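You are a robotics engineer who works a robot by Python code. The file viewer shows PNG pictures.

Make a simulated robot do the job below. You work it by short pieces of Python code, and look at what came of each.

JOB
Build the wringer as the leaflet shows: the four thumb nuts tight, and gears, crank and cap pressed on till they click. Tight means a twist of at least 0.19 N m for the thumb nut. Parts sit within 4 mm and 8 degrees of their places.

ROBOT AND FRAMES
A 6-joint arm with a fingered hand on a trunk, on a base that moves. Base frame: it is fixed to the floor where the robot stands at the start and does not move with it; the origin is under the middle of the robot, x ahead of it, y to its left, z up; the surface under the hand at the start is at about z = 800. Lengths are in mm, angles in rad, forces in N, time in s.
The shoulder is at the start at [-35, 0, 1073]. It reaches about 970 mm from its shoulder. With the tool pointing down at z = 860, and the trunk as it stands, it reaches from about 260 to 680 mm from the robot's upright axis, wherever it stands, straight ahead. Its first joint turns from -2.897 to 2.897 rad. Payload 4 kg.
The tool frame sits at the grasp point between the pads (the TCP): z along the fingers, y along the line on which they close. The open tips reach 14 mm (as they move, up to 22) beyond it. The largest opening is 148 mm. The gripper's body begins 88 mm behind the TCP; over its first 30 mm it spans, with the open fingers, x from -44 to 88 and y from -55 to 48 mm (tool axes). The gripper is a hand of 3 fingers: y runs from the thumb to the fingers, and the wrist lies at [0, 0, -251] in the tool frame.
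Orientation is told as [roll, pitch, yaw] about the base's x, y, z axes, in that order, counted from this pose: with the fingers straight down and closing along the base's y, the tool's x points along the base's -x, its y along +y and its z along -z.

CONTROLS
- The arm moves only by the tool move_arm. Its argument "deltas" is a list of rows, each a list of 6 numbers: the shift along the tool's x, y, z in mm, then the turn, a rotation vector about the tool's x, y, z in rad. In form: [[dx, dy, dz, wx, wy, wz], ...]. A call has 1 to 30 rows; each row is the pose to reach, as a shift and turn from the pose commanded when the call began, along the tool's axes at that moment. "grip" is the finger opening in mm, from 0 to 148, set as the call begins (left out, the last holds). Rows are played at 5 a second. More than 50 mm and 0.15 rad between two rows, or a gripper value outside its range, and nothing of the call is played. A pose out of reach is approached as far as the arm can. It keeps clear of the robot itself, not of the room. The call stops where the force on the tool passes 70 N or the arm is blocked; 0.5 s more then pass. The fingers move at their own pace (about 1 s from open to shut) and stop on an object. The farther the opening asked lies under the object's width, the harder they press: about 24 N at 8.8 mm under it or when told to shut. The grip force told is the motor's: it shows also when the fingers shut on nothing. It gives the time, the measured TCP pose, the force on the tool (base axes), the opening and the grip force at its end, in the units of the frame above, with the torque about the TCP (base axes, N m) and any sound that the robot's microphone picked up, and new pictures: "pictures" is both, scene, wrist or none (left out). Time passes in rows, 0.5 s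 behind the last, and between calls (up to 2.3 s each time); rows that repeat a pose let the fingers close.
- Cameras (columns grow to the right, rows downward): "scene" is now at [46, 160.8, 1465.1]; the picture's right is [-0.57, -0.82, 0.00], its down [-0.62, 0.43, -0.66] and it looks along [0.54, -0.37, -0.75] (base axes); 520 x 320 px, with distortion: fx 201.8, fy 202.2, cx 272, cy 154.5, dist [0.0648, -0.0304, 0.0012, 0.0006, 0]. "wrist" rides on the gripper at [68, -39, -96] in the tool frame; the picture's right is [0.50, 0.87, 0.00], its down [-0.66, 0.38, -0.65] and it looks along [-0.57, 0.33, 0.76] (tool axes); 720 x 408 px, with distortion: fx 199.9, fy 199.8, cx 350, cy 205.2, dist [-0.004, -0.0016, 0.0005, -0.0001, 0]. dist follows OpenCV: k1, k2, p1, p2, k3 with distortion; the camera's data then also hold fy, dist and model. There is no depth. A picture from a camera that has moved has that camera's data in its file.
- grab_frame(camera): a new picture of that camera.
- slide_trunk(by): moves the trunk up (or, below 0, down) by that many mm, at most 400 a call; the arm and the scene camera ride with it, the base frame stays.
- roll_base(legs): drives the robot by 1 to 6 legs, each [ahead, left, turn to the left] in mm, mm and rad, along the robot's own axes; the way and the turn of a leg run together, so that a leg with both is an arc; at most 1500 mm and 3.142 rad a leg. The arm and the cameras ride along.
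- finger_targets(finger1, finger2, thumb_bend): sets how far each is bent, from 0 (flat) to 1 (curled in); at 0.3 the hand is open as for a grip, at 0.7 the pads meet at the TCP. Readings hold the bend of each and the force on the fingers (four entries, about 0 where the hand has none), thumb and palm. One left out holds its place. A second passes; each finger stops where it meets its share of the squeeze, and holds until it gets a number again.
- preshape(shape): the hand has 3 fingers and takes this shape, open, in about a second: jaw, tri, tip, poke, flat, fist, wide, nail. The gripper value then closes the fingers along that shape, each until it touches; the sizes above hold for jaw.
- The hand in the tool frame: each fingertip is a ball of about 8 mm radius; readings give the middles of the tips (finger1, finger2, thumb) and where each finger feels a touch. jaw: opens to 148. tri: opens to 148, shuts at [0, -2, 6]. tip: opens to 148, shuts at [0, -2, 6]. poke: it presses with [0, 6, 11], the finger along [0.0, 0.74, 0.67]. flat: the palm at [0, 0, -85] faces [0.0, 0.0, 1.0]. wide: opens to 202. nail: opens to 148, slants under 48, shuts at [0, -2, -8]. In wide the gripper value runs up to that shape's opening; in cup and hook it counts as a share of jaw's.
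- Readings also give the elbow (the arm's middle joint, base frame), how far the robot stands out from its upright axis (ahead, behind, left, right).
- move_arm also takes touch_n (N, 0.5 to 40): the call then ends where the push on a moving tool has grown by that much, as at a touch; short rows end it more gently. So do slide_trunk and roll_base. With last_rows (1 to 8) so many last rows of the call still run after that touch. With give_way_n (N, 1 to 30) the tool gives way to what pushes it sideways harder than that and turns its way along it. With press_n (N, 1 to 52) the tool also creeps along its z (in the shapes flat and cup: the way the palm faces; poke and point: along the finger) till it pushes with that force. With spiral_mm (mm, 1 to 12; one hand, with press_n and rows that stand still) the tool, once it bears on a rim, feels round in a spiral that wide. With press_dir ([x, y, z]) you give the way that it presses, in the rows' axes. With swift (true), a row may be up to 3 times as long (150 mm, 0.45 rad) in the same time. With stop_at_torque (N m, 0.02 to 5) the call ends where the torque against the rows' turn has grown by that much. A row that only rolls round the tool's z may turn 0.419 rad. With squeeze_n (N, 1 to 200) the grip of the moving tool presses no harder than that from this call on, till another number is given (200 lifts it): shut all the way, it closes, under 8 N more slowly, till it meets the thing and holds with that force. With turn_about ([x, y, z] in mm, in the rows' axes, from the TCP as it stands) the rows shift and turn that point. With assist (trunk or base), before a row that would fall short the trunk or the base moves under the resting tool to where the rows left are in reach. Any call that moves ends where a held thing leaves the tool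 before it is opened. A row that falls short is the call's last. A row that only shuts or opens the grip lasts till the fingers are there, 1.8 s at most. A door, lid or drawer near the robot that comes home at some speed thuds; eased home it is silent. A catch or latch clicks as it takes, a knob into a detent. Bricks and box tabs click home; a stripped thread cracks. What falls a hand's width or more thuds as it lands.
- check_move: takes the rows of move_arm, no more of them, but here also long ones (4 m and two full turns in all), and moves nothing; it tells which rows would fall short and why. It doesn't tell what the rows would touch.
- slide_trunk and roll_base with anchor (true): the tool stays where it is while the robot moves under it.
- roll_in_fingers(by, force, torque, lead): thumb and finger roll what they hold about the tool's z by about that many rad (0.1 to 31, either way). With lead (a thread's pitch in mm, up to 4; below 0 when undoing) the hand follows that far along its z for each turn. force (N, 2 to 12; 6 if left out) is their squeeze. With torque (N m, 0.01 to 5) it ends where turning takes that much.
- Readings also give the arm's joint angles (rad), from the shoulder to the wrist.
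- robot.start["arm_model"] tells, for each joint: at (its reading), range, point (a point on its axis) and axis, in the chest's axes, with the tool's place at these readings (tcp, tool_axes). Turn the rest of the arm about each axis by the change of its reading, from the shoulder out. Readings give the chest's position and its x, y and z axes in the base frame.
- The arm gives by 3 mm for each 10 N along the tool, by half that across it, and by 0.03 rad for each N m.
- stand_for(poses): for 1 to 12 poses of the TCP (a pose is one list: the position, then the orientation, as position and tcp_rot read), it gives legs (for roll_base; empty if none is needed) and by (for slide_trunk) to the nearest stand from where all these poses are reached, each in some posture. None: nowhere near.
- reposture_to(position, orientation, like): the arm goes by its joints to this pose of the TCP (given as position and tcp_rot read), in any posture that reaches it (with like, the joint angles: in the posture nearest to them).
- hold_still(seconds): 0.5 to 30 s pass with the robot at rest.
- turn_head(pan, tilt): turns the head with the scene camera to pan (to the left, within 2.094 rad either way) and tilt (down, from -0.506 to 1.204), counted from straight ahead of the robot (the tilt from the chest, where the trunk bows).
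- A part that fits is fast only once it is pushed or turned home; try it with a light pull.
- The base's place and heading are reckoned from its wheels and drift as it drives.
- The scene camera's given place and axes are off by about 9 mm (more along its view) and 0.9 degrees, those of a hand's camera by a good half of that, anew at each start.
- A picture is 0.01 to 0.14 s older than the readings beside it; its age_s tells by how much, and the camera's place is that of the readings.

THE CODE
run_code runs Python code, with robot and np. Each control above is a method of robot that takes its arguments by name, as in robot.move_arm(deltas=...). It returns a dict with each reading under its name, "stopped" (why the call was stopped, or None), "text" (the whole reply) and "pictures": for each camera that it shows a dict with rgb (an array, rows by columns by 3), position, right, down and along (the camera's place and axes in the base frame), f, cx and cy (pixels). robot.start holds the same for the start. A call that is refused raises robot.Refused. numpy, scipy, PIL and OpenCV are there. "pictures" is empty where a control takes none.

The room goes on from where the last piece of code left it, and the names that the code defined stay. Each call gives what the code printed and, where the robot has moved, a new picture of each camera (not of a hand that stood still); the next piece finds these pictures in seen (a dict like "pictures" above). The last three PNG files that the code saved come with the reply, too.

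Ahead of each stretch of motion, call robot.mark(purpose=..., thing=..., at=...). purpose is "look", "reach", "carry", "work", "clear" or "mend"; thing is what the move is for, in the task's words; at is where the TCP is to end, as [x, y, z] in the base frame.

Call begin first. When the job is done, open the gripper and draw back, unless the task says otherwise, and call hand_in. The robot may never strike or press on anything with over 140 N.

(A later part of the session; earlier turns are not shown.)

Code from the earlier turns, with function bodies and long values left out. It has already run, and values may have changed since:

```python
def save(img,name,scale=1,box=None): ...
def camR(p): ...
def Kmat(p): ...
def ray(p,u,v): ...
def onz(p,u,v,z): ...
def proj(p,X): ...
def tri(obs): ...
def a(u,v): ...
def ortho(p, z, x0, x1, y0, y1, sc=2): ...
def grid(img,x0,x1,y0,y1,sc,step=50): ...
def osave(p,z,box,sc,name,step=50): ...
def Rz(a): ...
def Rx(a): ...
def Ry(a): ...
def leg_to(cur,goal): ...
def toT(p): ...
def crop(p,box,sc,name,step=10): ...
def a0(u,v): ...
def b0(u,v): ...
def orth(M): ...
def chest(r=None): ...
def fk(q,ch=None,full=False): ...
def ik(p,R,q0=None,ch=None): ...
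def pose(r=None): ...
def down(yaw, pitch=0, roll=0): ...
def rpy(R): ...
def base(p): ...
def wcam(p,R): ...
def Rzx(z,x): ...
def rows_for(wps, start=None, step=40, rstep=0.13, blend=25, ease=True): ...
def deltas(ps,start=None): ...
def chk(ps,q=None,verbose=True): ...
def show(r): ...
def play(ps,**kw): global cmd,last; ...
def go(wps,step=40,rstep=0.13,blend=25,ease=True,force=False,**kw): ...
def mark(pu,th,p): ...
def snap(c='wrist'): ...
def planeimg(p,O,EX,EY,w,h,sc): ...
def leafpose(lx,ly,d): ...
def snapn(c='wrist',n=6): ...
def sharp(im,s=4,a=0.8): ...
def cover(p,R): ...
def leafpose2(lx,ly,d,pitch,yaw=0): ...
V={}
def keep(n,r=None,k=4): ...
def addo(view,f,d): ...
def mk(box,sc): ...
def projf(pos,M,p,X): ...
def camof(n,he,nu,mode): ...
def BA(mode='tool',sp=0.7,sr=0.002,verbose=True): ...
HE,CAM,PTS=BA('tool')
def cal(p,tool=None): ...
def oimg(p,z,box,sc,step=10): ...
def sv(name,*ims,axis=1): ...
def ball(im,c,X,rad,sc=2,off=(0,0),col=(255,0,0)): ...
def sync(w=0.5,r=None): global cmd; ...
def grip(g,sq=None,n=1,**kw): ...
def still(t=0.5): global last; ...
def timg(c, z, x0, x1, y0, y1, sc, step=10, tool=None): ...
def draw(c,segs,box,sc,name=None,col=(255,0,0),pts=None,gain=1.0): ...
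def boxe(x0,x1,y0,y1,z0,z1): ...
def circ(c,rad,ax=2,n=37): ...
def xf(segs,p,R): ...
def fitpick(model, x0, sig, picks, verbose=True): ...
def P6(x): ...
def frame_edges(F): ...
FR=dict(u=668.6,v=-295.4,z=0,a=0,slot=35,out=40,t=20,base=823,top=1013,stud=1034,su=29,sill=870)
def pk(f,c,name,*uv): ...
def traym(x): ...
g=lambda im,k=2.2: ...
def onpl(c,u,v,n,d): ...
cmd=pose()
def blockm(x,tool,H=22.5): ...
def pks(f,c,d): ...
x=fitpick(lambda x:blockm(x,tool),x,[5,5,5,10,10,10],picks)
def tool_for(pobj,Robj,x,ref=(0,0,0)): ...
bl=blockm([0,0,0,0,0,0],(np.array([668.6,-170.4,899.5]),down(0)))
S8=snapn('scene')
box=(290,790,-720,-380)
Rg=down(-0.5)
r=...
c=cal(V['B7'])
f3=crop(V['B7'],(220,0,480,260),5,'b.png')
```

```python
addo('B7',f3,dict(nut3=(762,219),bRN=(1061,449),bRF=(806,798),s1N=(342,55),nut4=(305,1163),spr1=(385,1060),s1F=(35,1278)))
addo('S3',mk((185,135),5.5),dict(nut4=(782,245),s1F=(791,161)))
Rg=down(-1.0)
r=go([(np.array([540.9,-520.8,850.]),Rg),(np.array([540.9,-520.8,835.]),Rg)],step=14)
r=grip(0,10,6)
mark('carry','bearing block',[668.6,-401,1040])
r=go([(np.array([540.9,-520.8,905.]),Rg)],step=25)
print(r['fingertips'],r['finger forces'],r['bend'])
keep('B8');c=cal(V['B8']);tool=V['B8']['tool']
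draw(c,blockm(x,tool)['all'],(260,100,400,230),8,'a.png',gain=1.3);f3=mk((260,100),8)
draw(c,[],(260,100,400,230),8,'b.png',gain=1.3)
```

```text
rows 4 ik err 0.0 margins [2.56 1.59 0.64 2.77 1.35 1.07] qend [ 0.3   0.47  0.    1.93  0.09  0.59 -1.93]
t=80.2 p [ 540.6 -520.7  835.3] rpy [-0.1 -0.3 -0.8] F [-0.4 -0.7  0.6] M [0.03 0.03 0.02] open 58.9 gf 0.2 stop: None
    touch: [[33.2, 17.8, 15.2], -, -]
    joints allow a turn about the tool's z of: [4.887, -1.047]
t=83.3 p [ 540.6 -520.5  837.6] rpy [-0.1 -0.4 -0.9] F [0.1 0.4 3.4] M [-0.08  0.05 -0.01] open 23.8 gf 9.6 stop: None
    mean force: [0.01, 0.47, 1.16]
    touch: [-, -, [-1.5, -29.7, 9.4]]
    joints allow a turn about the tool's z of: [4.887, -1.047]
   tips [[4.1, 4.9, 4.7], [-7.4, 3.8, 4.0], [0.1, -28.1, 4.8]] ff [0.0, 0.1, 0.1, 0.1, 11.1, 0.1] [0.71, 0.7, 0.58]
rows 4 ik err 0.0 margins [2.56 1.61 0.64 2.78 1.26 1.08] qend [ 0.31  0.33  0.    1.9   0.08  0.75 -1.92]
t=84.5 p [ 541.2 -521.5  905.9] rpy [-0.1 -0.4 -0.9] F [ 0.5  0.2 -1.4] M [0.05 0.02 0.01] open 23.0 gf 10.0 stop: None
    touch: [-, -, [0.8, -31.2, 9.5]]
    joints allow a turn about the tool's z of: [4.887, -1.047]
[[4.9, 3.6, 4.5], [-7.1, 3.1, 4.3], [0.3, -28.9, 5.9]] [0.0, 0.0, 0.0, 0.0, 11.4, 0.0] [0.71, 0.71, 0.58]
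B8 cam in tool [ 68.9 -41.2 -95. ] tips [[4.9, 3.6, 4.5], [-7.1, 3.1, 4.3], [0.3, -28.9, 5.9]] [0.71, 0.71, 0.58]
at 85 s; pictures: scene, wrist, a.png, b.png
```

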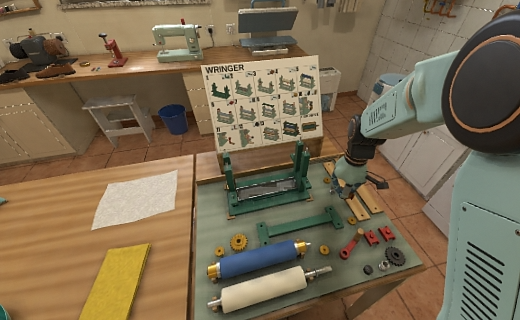

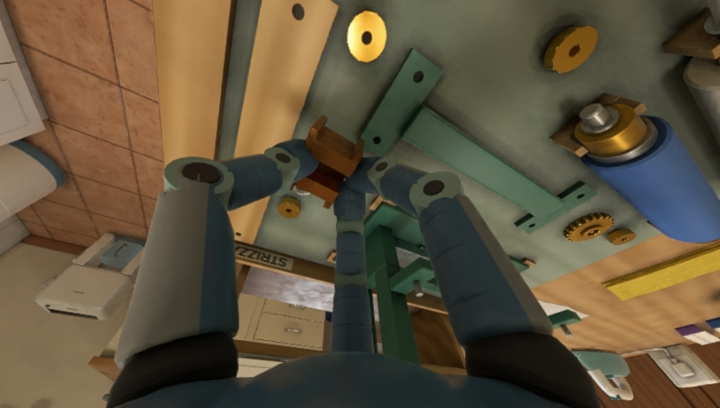

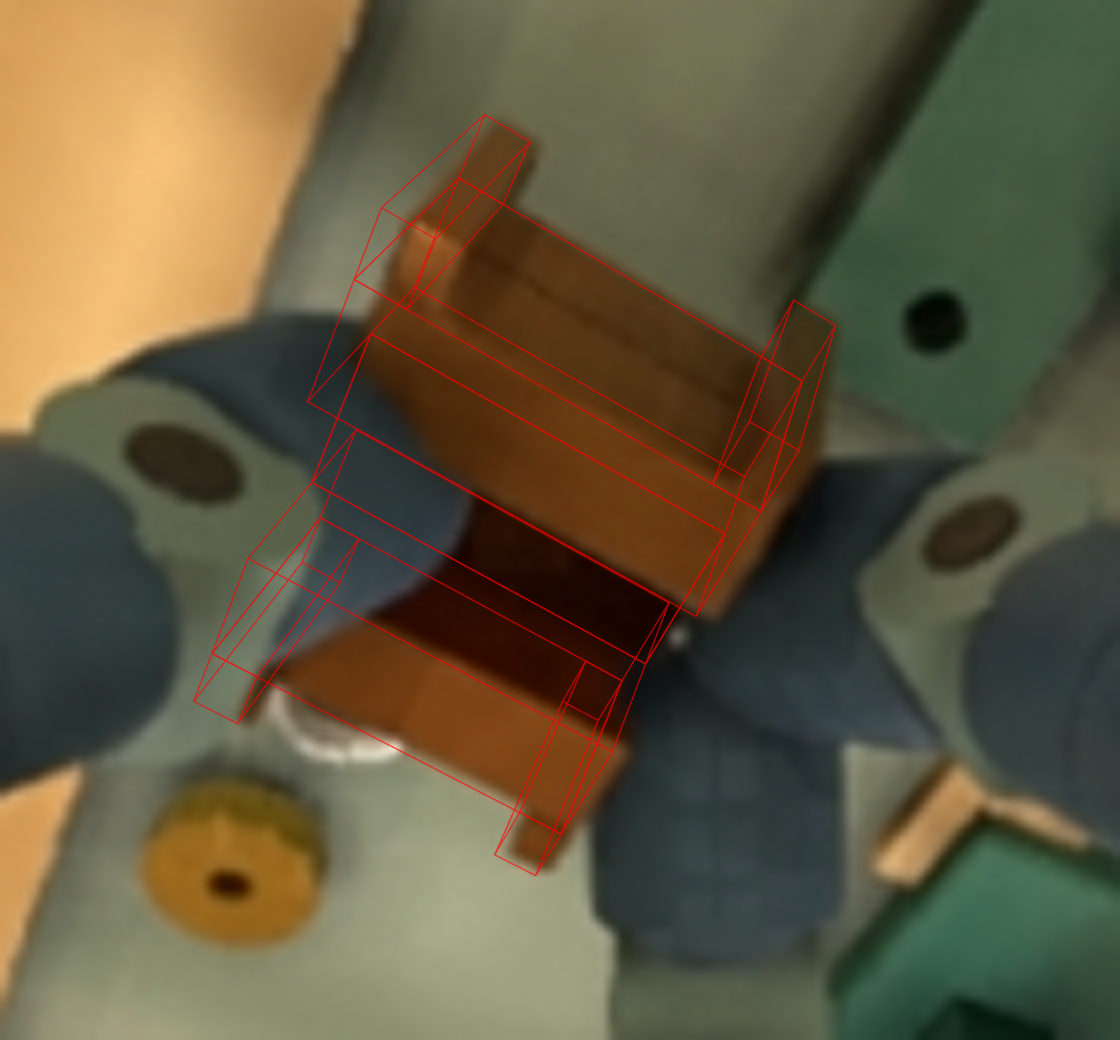

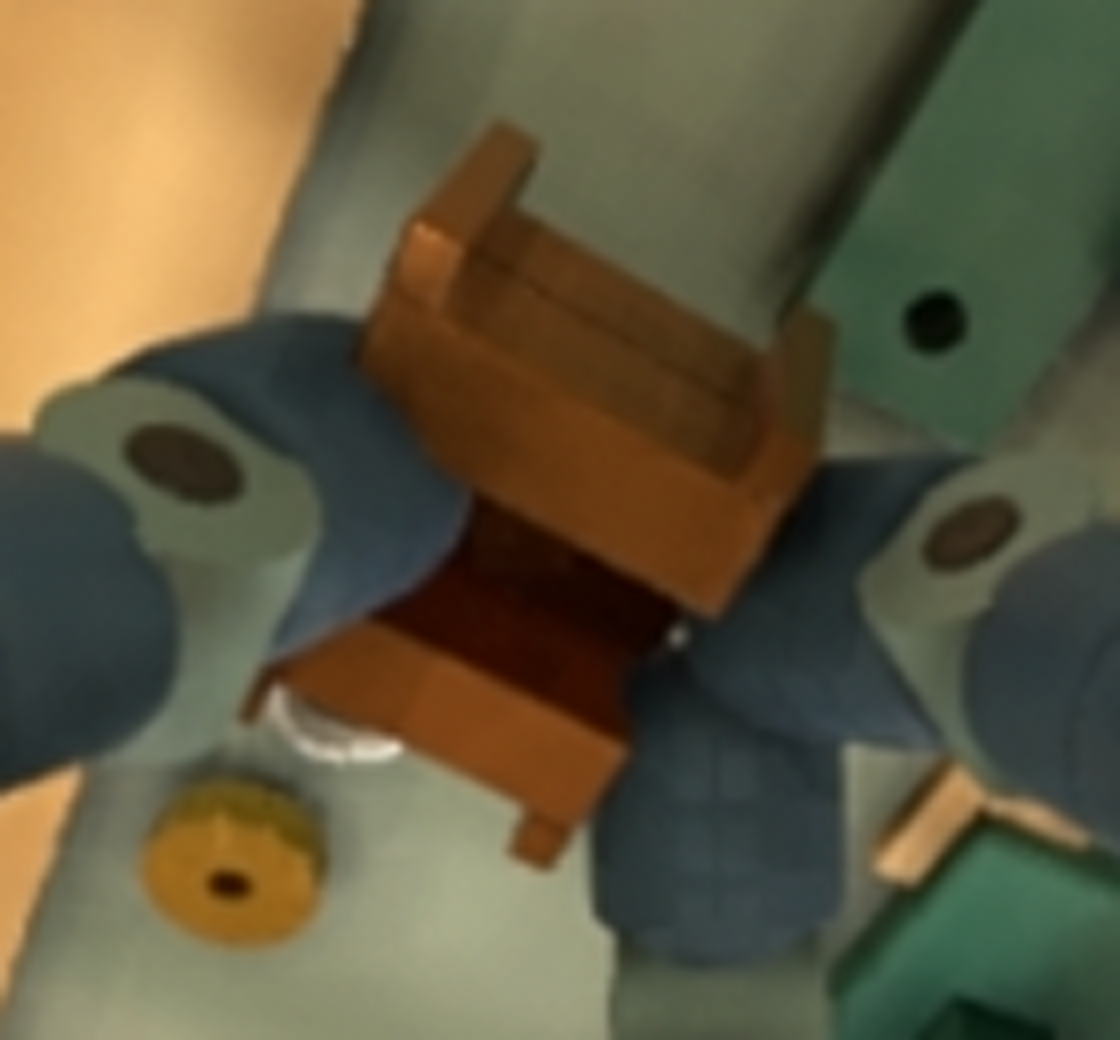

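```python
picks=pks(f3,c,dict(pto=(416,220),pti=(465,247),ptob=(500,118),ptib=(541,143),pfo=(822,455),pfib=(800,303),pfob=(836,322),pfg=(715,620),mfg=(632,748),mfo=(549,872),mfi=(507,852),mti=(250,725)))
x=fitpick(lambda x:blockm(x,tool),x,[5,5,5,10,10,10],picks)
T1=tool_for([668.6,-420.4,1044],down(0),x,(0,0,22.5));T2=tool_for([668.6,-420.4,1021],down(0),x,(0,0,22.5));print(T1[0],T2[0])
r=go([(np.array([560,-500,1055.]),down(-1)),T1,T2],blend=25)
sync(.4);print(r['fingertips'],r['finger forces'],r['bend'])
keep('B9');c=cal(V['B9']);tool=V['B9']['tool']
draw(c,blockm(x,tool)['all']+frame_edges(FR),(250,70,410,250),7,'a.png',gain=1.3);f3=mk((250,70),7)
```

```text
x [ -0.47 -17.81   1.33  -7.1    1.04  -0.19] 
sd [0.21 0.12 0.41 0.52 0.45 0.29] 
res [-0.3 -0.3  0.3  0.2 -0.6 -0.1 -0.1  0.2  0.1  0.1  0.  -0.1  0.6  0.6  0.2 -0.4 -0.4  0.1 -0.1 -0.2  0.1 -0.2  0.1  0. ]
[ 668.179 -402.562 1065.615] [ 668.179 -402.562 1042.615]
rows 10 ik err 0.0 margins [2.56 1.64 0.68 2.73 0.73 1.1 ] qend [-0.03  0.41  0.    1.32 -0.14  1.23 -1.5 ]
t=86.9 p [ 667.9 -403.7 1041.8] rpy [-7.2 -1.1 -0.4] F [ 0.6 -0.6 -2.6] M [ 0.03 -0.01  0.  ] open 23.2 gf 9.9 stop: None
    touch: [-, -, [1.0, -31.0, 9.2]]
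    joints allow a turn about the tool's z of: [4.363, -1.396]
[[4.9, 3.6, 4.5], [-5.9, 2.1, 5.2], [0.3, -28.9, 5.9]] [0.0, 0.0, 0.0, 0.1, 11.5, 0.0] [0.71, 0.71, 0.58]
B9 cam in tool [ 69.  -40.4 -96.3] tips [[4.9, 3.6, 4.5], [-5.9, 2.1, 5.2], [0.3, -28.9, 5.9]] [0.71, 0.71, 0.58]
at 87 s; pictures: scene, wrist, a.png
```

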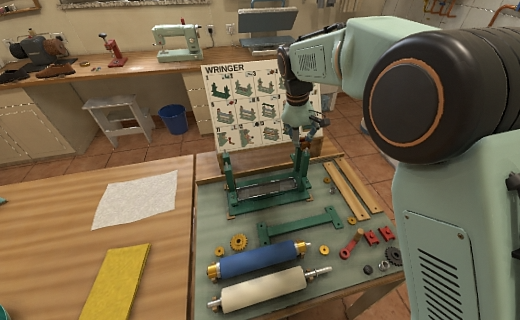

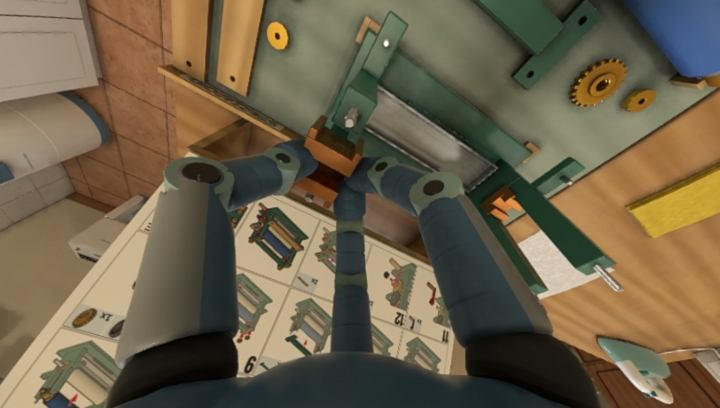

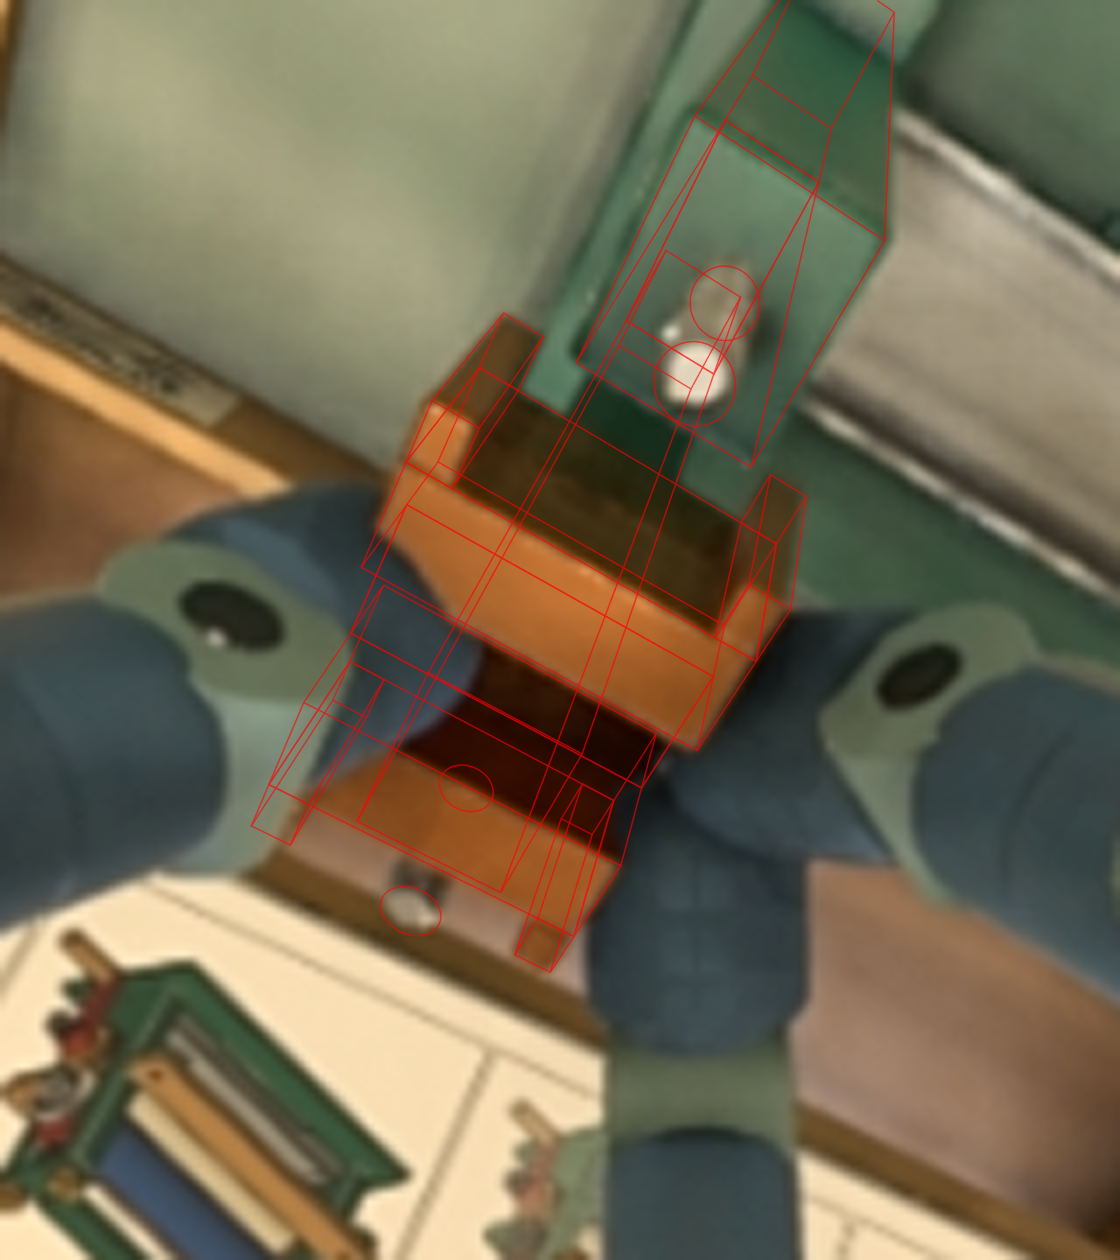

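```python
addo('B9',f3,dict(stFR=(695,374),stBR=(409,908)))
p=cmd[0]+(T2[0]-pose()[0])*[0.8,0.9,0]+[-0.2,0,0]
mark('carry','bearing block',[p[0],p[1],951])
r=go([(p+[0,0,-4],cmd[1]),(np.array([p[0],p[1],951.5]),cmd[1])],step=6,blend=2,ease=False,touch_n=4)
if not r['stopped']:
    mark('clear','bearing block',[p[0],p[1],1060])
    r=play([cmd]*2,grip=60)
    r=go([(cmd[0]+[0,0,108],cmd[1])],step=30)
keep('B10');c=cal(V['B10'])
bl=blockm([0,0,0,0,0,0],(np.array([668.6,-420.4,899.5]),down(0)));bl2=blockm([0,0,0,0,0,0],(np.array([668.6,-170.4,899.5]),down(0)))
draw(c,bl['all']+bl2['all'],(300,40,560,260),5,'a.png',gain=1.4)
box=(300,500,-440,-50)
sv('b.png',oimg(CAM['W2'],842,box,3),oimg(CAM['W0'],842,box,3),axis=0)
```

```text
rows 16 ik err 0.0 margins [2.84 1.57 1.11 2.71 0.79 1.51] qend [-0.03  0.49  0.    1.45 -0.15  1.02 -1.46]
t=90.9 p [ 667.9 -402.8  952.9] rpy [-7.2 -1.1 -0.4] F [-0.2 -0.  -1. ] M [ 0.03  0.   -0.01] open 23.1 gf 9.9 stop: None
    touch: [-, -, [-0.3, -30.9, 9.4]]
    joints allow a turn about the tool's z of: [4.363, -1.396]
t=92.1 p [ 668.  -402.7  953.2] rpy [-7.2 -1.2 -0.4] F [-0.6 -0.6 -0.1] M [-0.02  0.01  0.05] open 61.0 gf 0.1 stop: None
    mean force: [-0.26, 0.1, -0.87]
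    joints allow a turn about the tool's z of: [4.363, -1.396]
rows 5 ik err 0.0 margins [2.84 1.58 1.13 2.71 0.73 1.5 ] qend [-0.03  0.4   0.    1.29 -0.14  1.27 -1.5 ]
t=93.5 p [ 667.7 -401.9 1060.8] rpy [-7.2 -1.2 -0.4] F [ 0.3  0.3 -0.2] M [ 0.03 -0.02 -0.02] open 61.3 gf 0.1 stop: None
    joints allow a turn about the tool's z of: [4.363, -1.396]
B10 cam in tool [ 68.7 -39.3 -95.3] tips [[32.9, 19.3, 5.8], [-31.7, 19.0, 6.1], [-0.3, -38.1, 6.0]] [0.54, 0.54, 0.53]
at 94 s; pictures: scene, wrist, a.png, b.png
```

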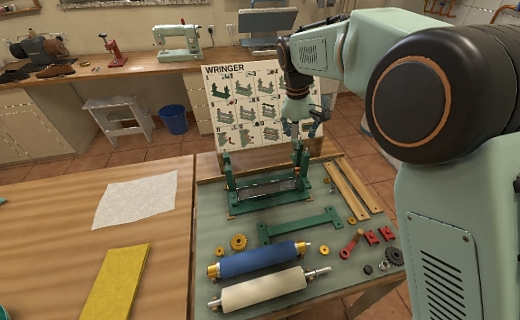

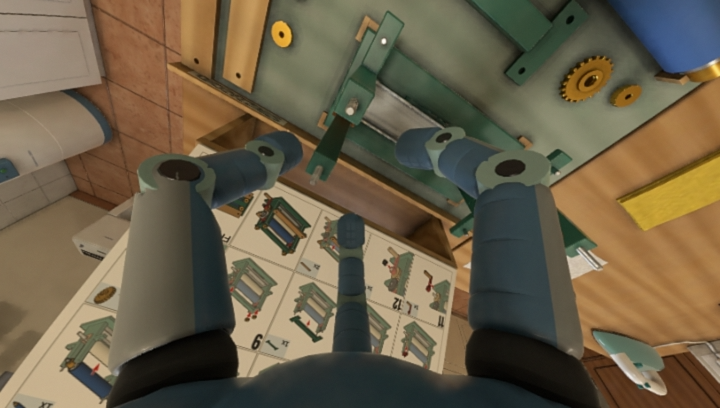

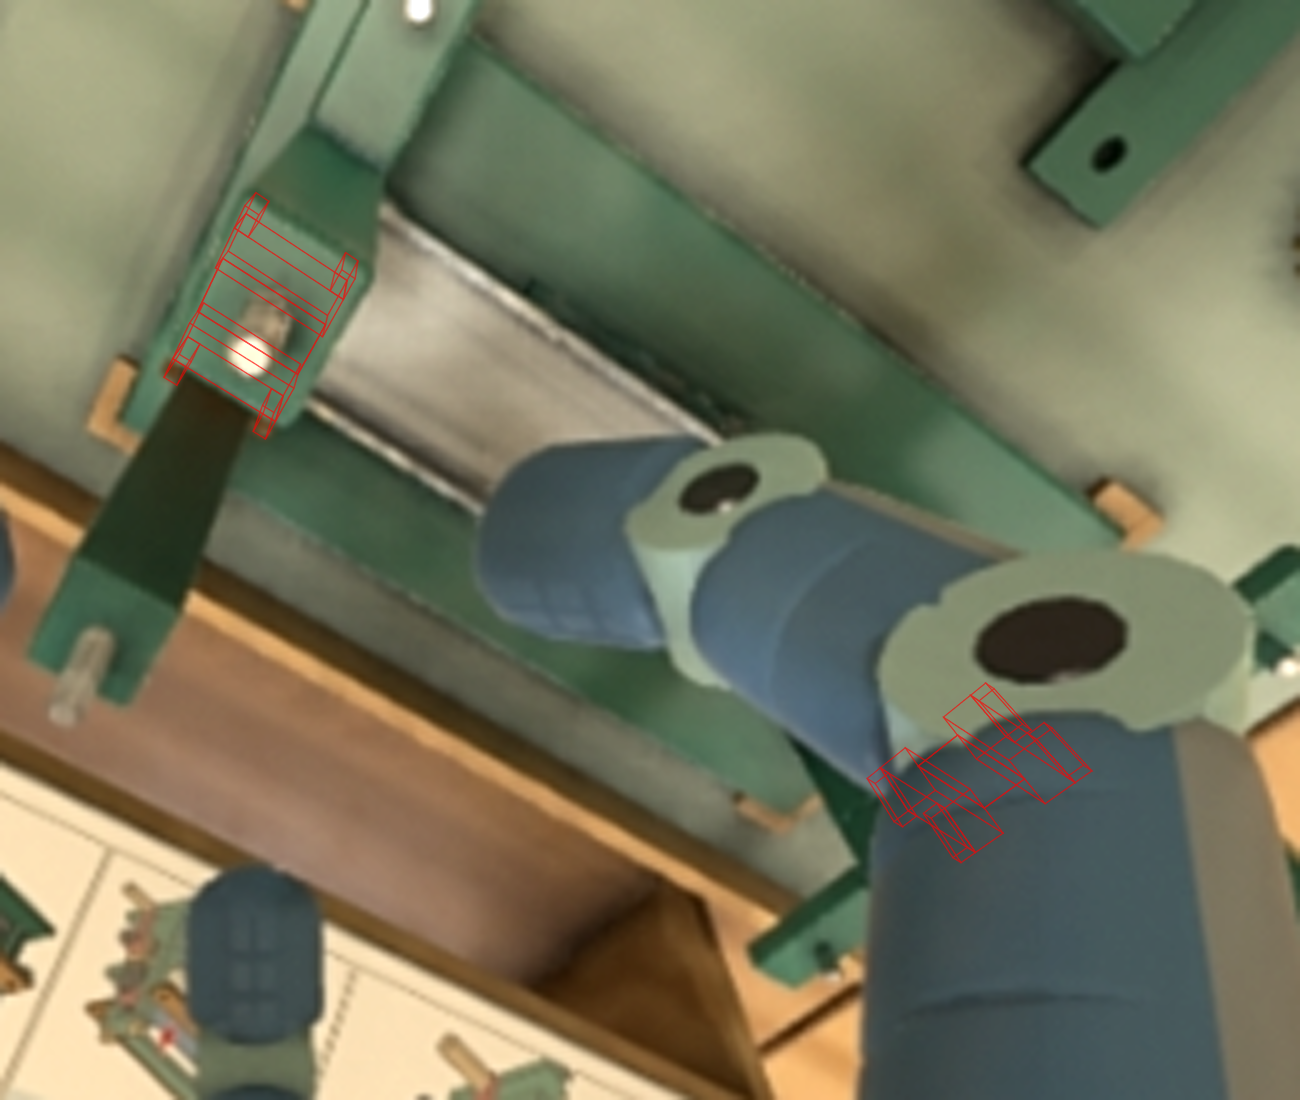

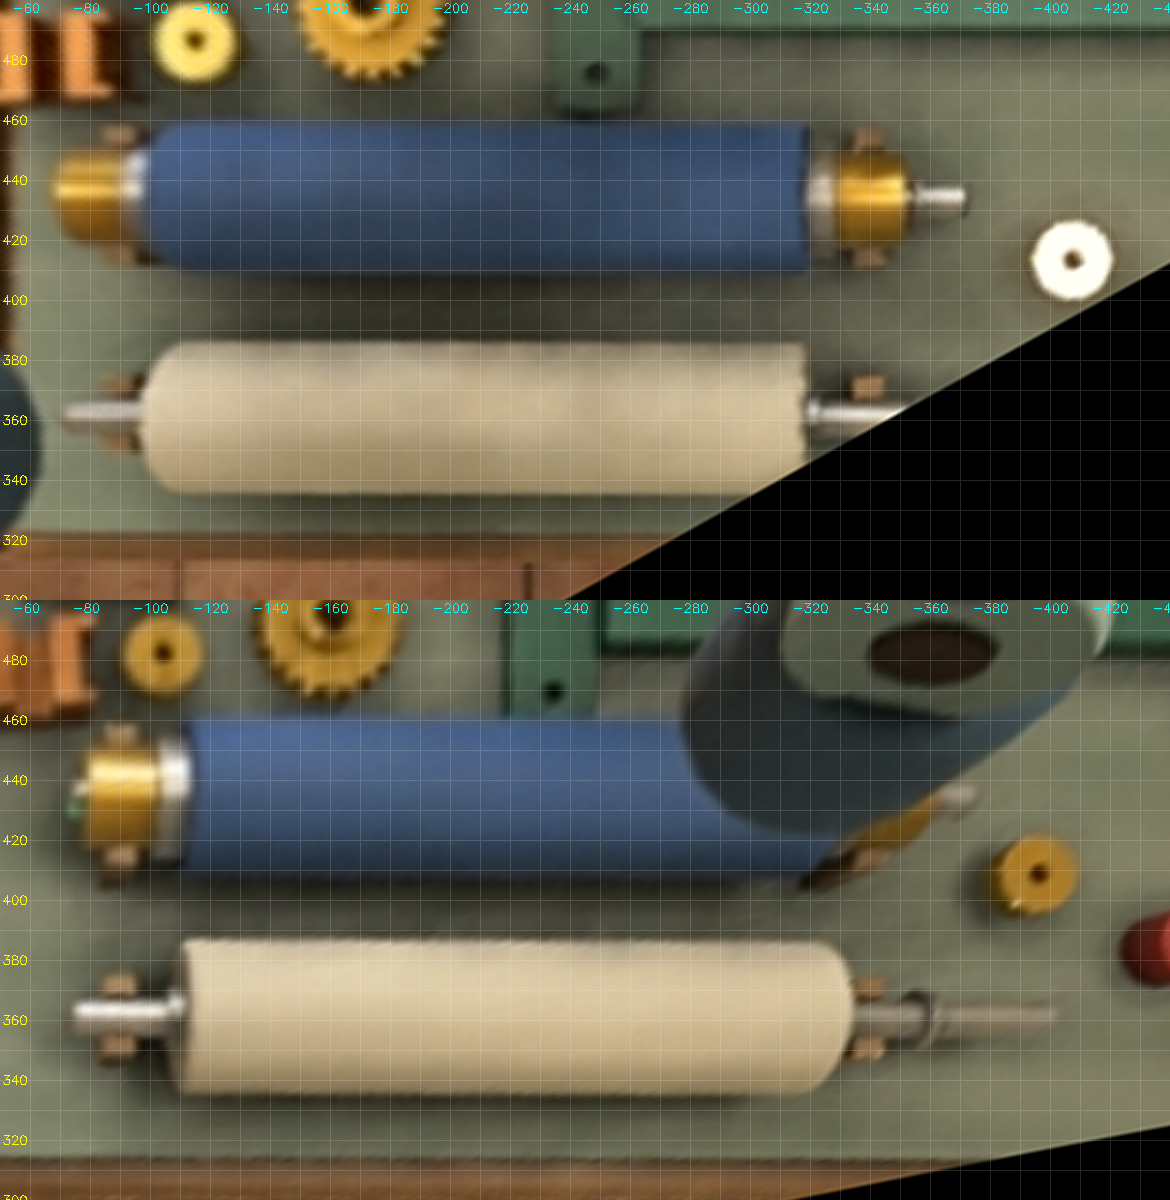

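```python
sync(.4)
Rg=down(-90.1)
mark('reach','cream roller',[372.7,-216.5,843])
r=go([(np.array([560,-350,1050.]),down(-25)),(np.array([385,-225,960.]),down(-85)),(np.array([372.7,-216.5,895.]),Rg)],blend=50,step=45,grip=85)
sync(.5)
keep('C1');c=cal(V['C1'])
sv('a.png',oimg(c,842,(320,480,-420,-130),4.5,5))
```

```text
rows 14 ik err 0.0 margins [2.3  1.42 0.18 2.68 0.76 1.57] qend [-0.56  0.1   0.    2.39 -0.18  0.52  0.7 ]
t=96.8 p [ 371.9 -215.7  894.7] rpy [  0.1  -0.1 -89.9] F [ 0.4 -0.5 -0.1] M [-0.02 -0.02  0.  ] open 83.7 gf 0.0 stop: None
    joints allow a turn about the tool's z of: [2.269, -3.665]
C1 cam in tool [ 65.6 -39.5 -95.7] tips [[44.9, 25.3, 5.9], [-43.6, 25.6, 5.8], [-0.1, -49.9, 6.2]] [0.47, 0.47, 0.47]
at 97 s; pictures: scene, wrist, a.png
```

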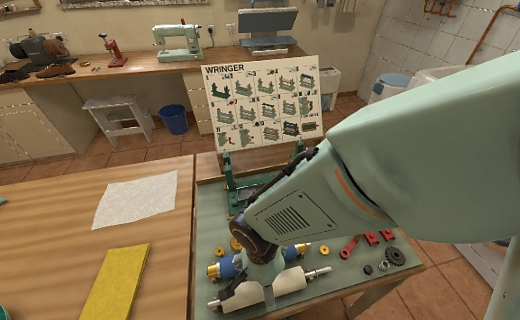

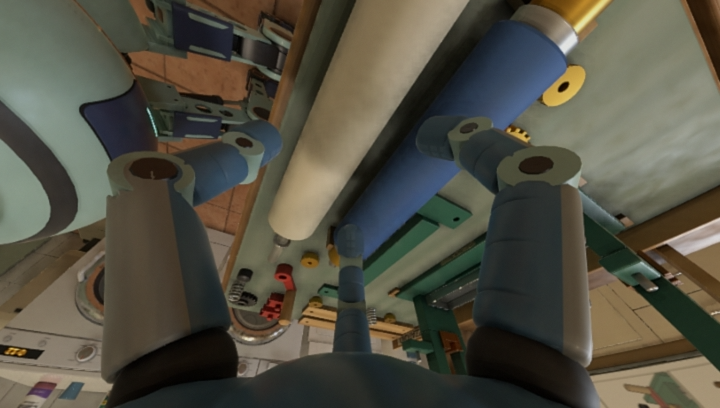

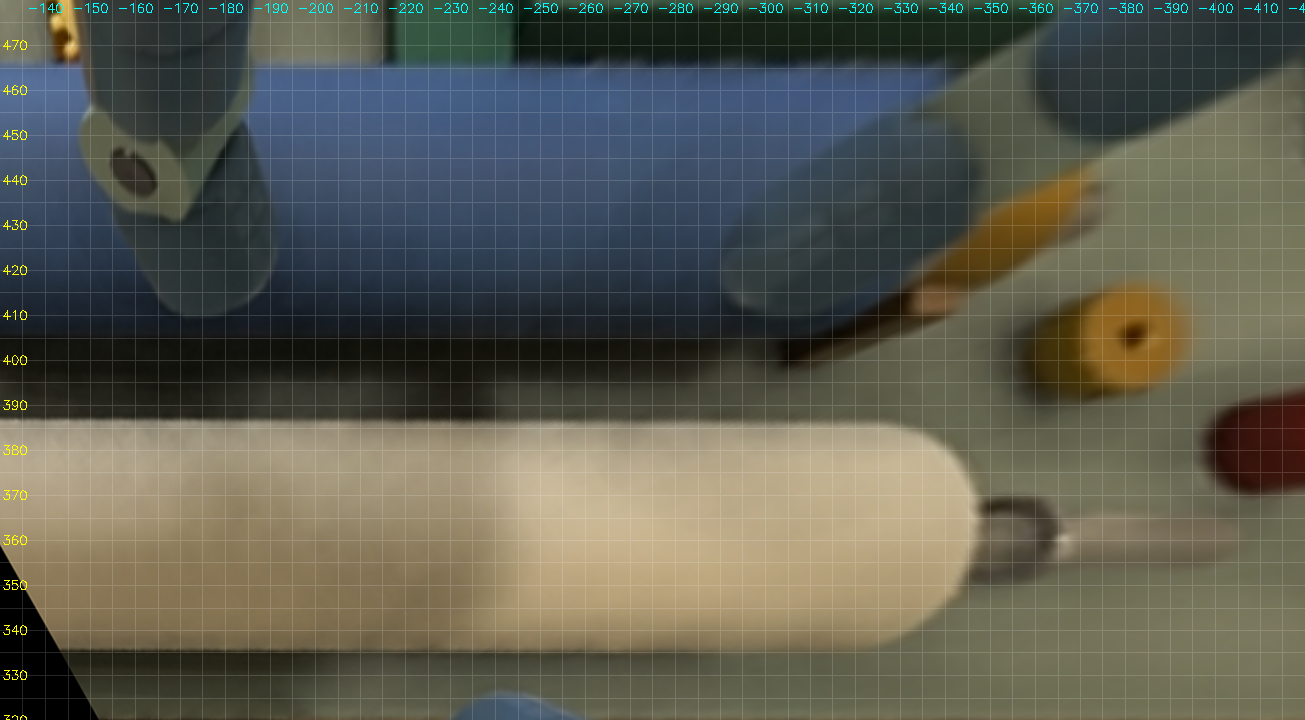

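```python
Rg=down(-90.2)
r=go([(np.array([372.5,-216.5,843.]),Rg)],step=20)
print(r['fingertips'],r['finger forces'])
r=grip(0,20,6)
keep('C2')
mark('carry','cream roller',[680,-297,895])
r=go([(np.array([372.5,-216.5,900.]),Rg)],step=15)
print(r['fingertips'],r['finger forces'])
keep('C3');c=cal(V['C3'])
f3=crop(V['C3'],(200,0,540,320),4,'a.png')
```

```text
rows 4 ik err 0.0 margins [2.3  1.58 0.16 2.61 1.51 2.23] qend [-0.54  0.24  0.    2.41 -0.25  0.36  0.77]
t=98.1 p [ 372.8 -216.9  843.8] rpy [ -0.1  -0.1 -90.3] F [-0.3  0.6 -0.2] M [-0.01 -0.02 -0.01] open 83.7 gf 0.0 stop: None
    joints allow a turn about the tool's z of: [2.269, -3.665]
[[44.9, 25.3, 5.9], [-43.6, 25.6, 5.8], [-0.1, -49.9, 6.2]] [0.3, 0.2, 0.1, 0.1, 0.0, 0.0]
t=100.4 p [ 374.3 -216.4  842.8] rpy [ -0.1   0.  -90.5] F [ 4.7  0.4 -0.1] M [-0.01 -0.04  0.06] open 58.5 gf 0.0 stop: None
    mean force: [1.49, 0.3, 0.04]
    touch: [[26.6, 11.6, 6.6], [-26.9, 11.1, 5.4], [0.0, -38.1, 5.5]]
    joints allow a turn about the tool's z of: [2.269, -3.665]
   tips [[27.0, 17.0, 7.2], [-26.9, 17.2, 6.5], [-0.7, -45.1, 5.7]] ff [2.7, 2.6, 0.0, 0.0, 0.9, 0.1] [0.57, 0.57, 0.5]
C2 cam in tool [ 68.6 -39.2 -96.8] tips [[27.0, 17.0, 7.2], [-26.9, 17.2, 6.5], [-0.7, -45.1, 5.7]] [0.57, 0.57, 0.5]
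rows 5 ik err 0.0 margins [2.3  1.55 0.16 2.62 1.47 2.24] qend [-0.56  0.08  0.    2.38 -0.18  0.54  0.7 ]
t=101.9 p [ 372.  -216.5  898.8] rpy [ -0.1   0.  -90.5] F [ 0.1 -0.3 -0.1] M [0.02 0.01 0.  ] open 47.5 gf 0.1 stop: None
    joints allow a turn about the tool's z of: [2.269, -3.665]
[[21.9, 13.0, 6.5], [-11.6, 6.5, 6.4], [-0.7, -45.1, 5.7]] [0.0, 0.0, 0.0, 0.1, 0.0, 0.0]
C3 cam in tool [ 65.7 -40.1 -96.3] tips [[21.9, 13.0, 6.5], [-11.6, 6.5, 6.4], [-0.7, -45.1, 5.7]] [0.6, 0.67, 0.5]
at 102 s; pictures: scene, wrist, a.png
```

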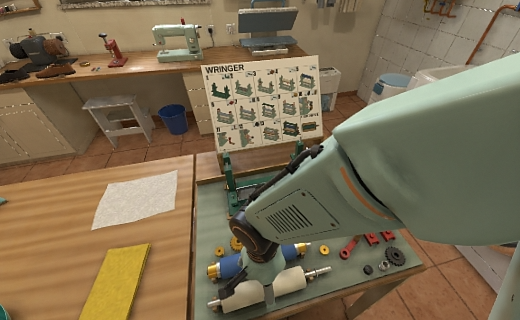

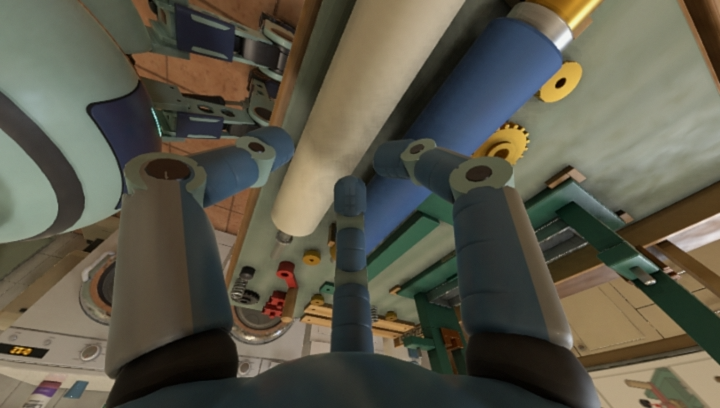

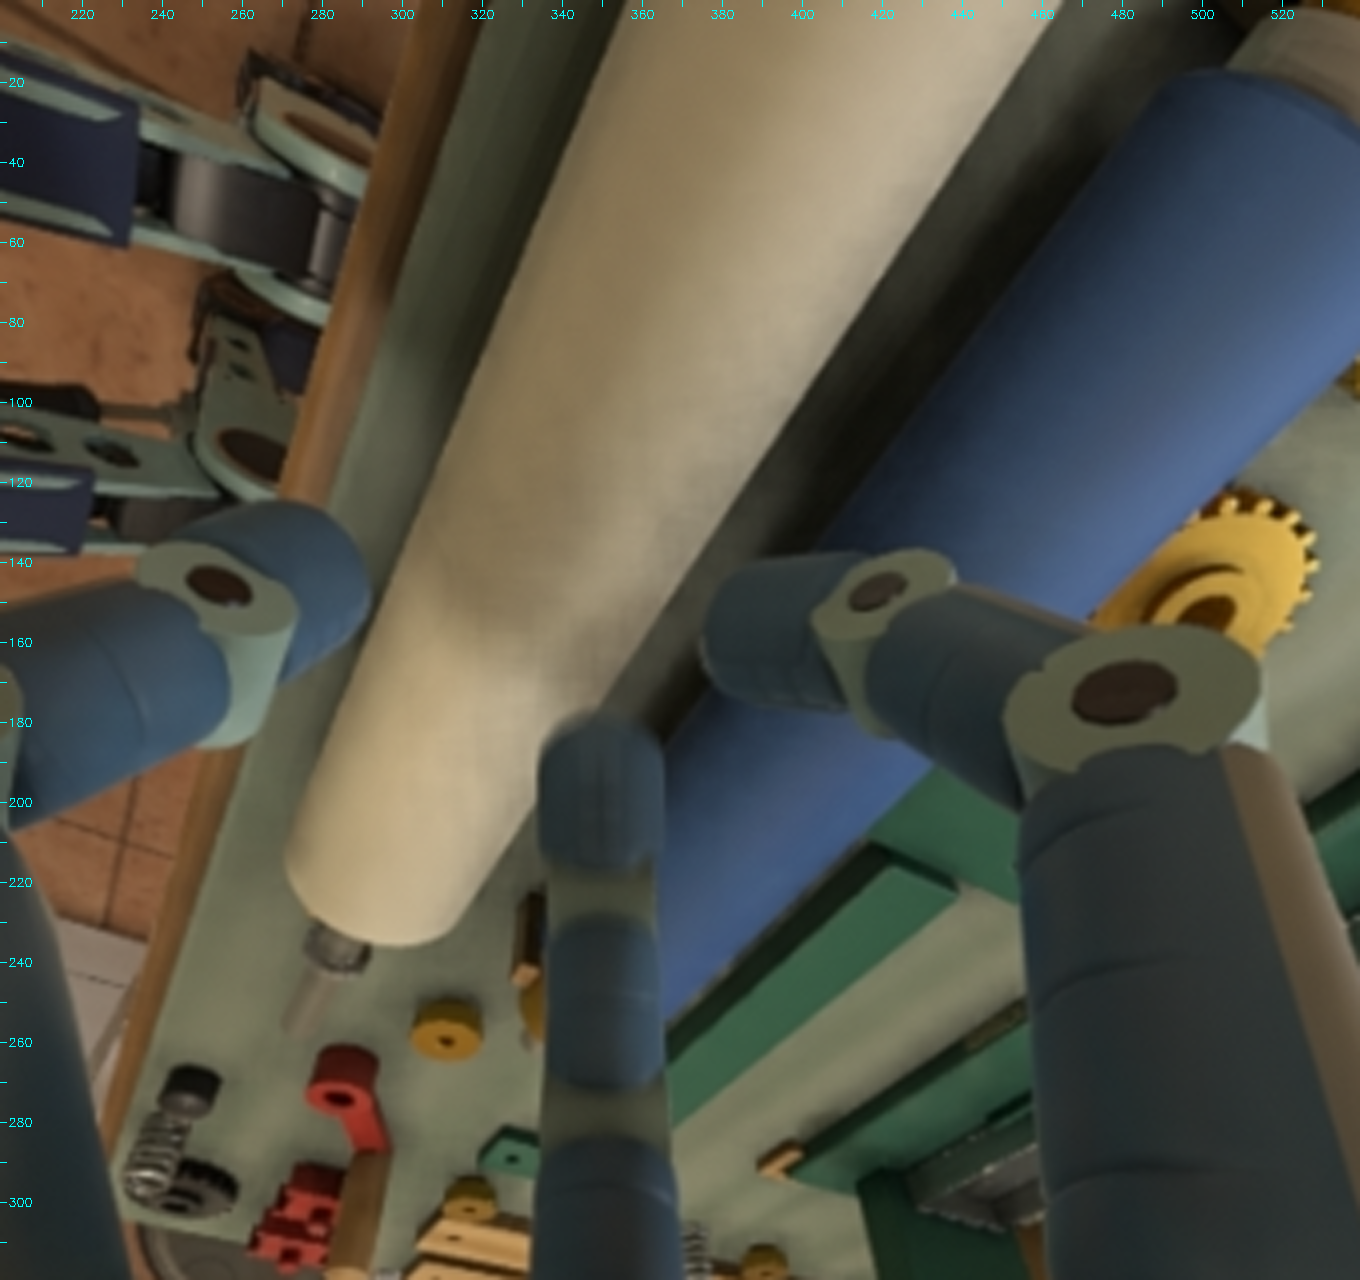

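```python
sv('a.png',oimg(cal(V['C1']),842,(320,400,-420,-130),4.5,5),oimg(c,842,(320,400,-420,-130),4.5,5),axis=0)
def grasp(sq,n=8,g=0):
    r=grip(g,sq,n)
    for i in range(5):
        if r['grip_force']>=0.75*min(sq,24): break
        r=still(0.6)
    return r
mark('mend','cream roller',[372.5,-216.5,843])
r=play([(cmd[0]+[0,0,-6],cmd[1]),(cmd[0]+[0,0,-12],cmd[1]),(cmd[0]+[0,0,-18],cmd[1])],grip=85);print(r['fingertips'])
```

```text
t=103.4 p [ 372.1 -217.7  881.3] rpy [ -0.2  -0.1 -90.3] F [-0.2 -0.4 -0.6] M [ 0.01  0.02 -0.01] open 84.6 gf 0.2 stop: None
    joints allow a turn about the tool's z of: [2.269, -3.665]
[[42.8, 25.3, 6.4], [-43.1, 24.4, 5.9], [-0.2, -50.3, 6.4]]
at 103 s; pictures: scene, wrist, a.png
```

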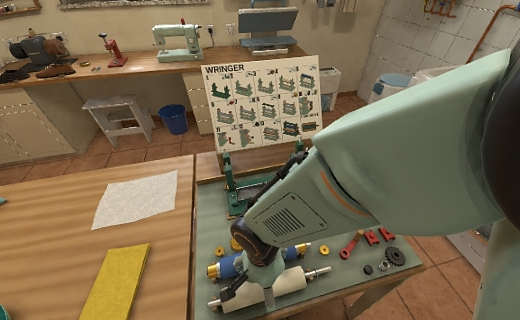

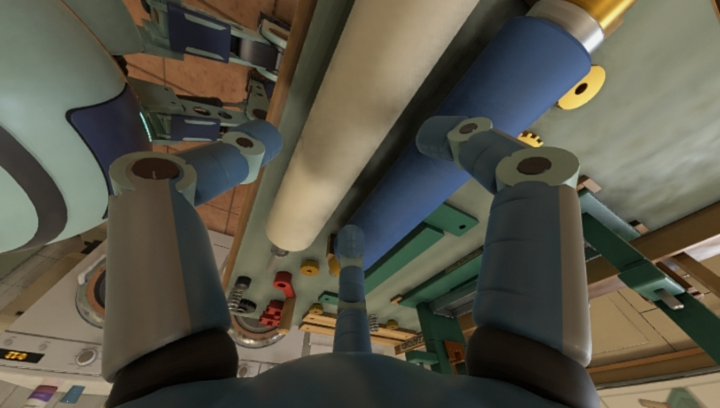

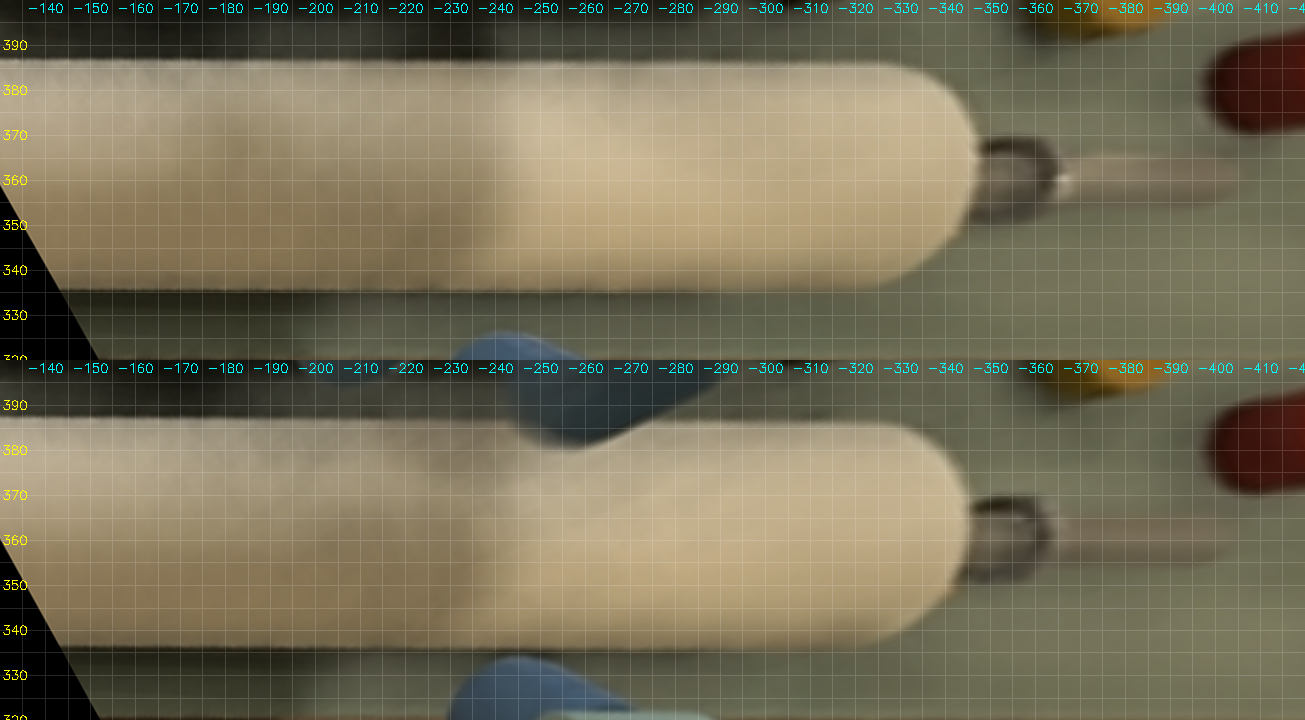

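```python
r=go([(np.array([371.8,-217.5,841.]),Rg)],step=20)
r=grasp(20,10)
keep('C2')
```

```text
rows 4 ik err 0.0 margins [2.31 1.61 0.15 2.6  1.55 2.23] qend [-0.54  0.24  0.    2.41 -0.26  0.35  0.78]
t=104.5 p [ 372.1 -217.9  842.9] rpy [ -0.1  -0.1 -90.3] F [-1.7  0.1  1.3] M [ 0.01 -0.07 -0.02] open 84.6 gf 0.1 stop: None
    touch: [[54.3, 39.4, -9.9], [-54.4, 38.2, -9.3], -]
    joints allow a turn about the tool's z of: [2.269, -3.665]
t=107.6 p [ 372.5 -217.   841.7] rpy [  0.1   0.  -90.3] F [ 8.  -0.1  0. ] M [ 0.01 -0.01  0.  ] open 49.5 gf 0.0 stop: None
    mean force: [2.22, 0.57, 0.08]
    touch: [[22.1, 10.2, 5.3], [-23.2, 9.5, 5.2], [-0.6, -37.3, 4.4]]
    joints allow a turn about the tool's z of: [2.269, -3.665]
   tips [[21.4, 15.7, 8.2], [-23.0, 15.9, 7.8], [0.3, -45.1, 5.4]] ff [4.1, 3.9, 0.1, 0.0, 1.0, 0.1] [0.59, 0.59, 0.5]
t=108.2 p [ 373.1 -216.9  841.8] rpy [  0.1   0.1 -90.3] F [7.5 0.4 0.6] M [-0.02 -0.01  0.01] open 44.7 gf 0.1 stop: None
    mean force: [7.42, 2.13, 0.0]
    touch: [[18.8, 10.2, 6.3], [-19.2, 10.5, 6.1], [0.1, -38.1, 3.8]]
   tips [[18.2, 14.7, 8.4], [-18.3, 15.7, 8.9], [0.3, -45.1, 5.4]] ff [5.1, 4.4, 0.0, 0.0, 1.3, 0.0] [0.61, 0.6, 0.5]
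t=108.8 p [ 375.2 -216.5  840.6] rpy [  0.1   0.1 -90.3] F [11.3 -0.7 -0.6] M [-0.01 -0.05  0.01] open 37.9 gf 0.5 stop: None
    mean force: [9.15, 2.61, 0.24]
    touch: [[16.0, 7.9, 7.1], [-17.1, 8.4, 7.8], [-0.1, -40.8, 3.4]]
   tips [[15.1, 13.4, 10.3], [-16.3, 13.4, 9.9], [-0.2, -46.2, 6.0]] ff [6.3, 5.8, 0.1, 0.1, 1.4, 0.1] [0.62, 0.62, 0.49]
t=109.4 p [ 376.5 -216.8  839.4] rpy [  0.1   0.1 -90.3] F [11.4 -0.7 -1.9] M [ 0.01 -0.09  0.01] open 36.5 gf 20.6 stop: None
    mean force: [11.08, 3.23, -0.28]
    touch: [[5.0, 8.0, 6.8], [-6.0, 8.1, 6.4], [-0.5, -40.1, 4.3]]
   tips [[5.5, 11.4, 6.8], [-7.1, 12.4, 6.7], [0.3, -44.4, 5.9]] ff [18.7, 18.0, 0.1, 0.0, 17.1, 0.0] [0.68, 0.67, 0.5]
C2 cam in tool [ 67.1 -40.3 -96. ] tips [[5.5, 11.4, 6.8], [-7.1, 12.4, 6.7], [0.3, -44.4, 5.9]] [0.68, 0.67, 0.5]
at 109 s; pictures: scene, wrist
```

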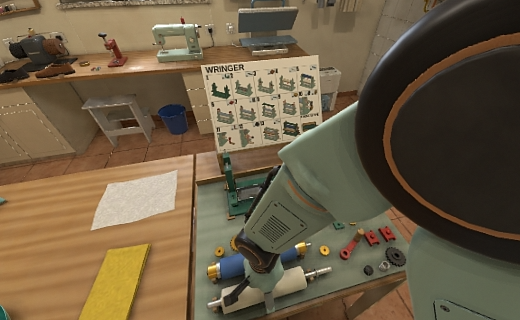

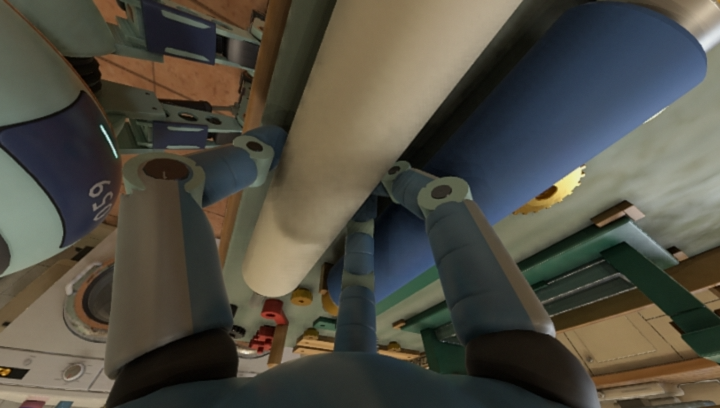

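```python
mark('carry','cream roller',[683,-297,895])
r=play([(np.array([376.,-217.5,842.]),Rg),(np.array([378.,-217.5,847.]),Rg),(np.array([378.,-217.5,858.]),Rg),(np.array([380.,-217.5,875.]),Rg),(np.array([384.,-217.5,895.]),Rg),(np.array([386.,-217.5,905.]),Rg)])
print(r['fingertips'],r['finger forces'])
keep('C3');c=cal(V['C3'])
f3=crop(V['C3'],(200,0,540,340),4,'a.png')
```

```text
t=111.1 p [ 385.3 -218.2  906.1] rpy [  0.1   0.  -90.3] F [-1.2 -0.3 -6.5] M [ 0.03 -0.13 -0.01] open 38.9 gf 20.0 stop: None
    touch: [-, [-3.7, 6.2, 4.8], [0.0, -43.2, 1.8]]
    joints allow a turn about the tool's z of: [2.269, -3.665]
[[5.4, 9.0, 6.2], [-5.7, 9.5, 6.0], [-0.2, -47.7, 5.8]] [0.0, 21.3, 0.0, 0.0, 25.0, 0.1]
C3 cam in tool [ 67.2 -39.3 -94.3] tips [[5.4, 9.0, 6.2], [-5.7, 9.5, 6.0], [-0.2, -47.7, 5.8]] [0.69, 0.69, 0.49]
at 111 s; pictures: scene, wrist, a.png
```

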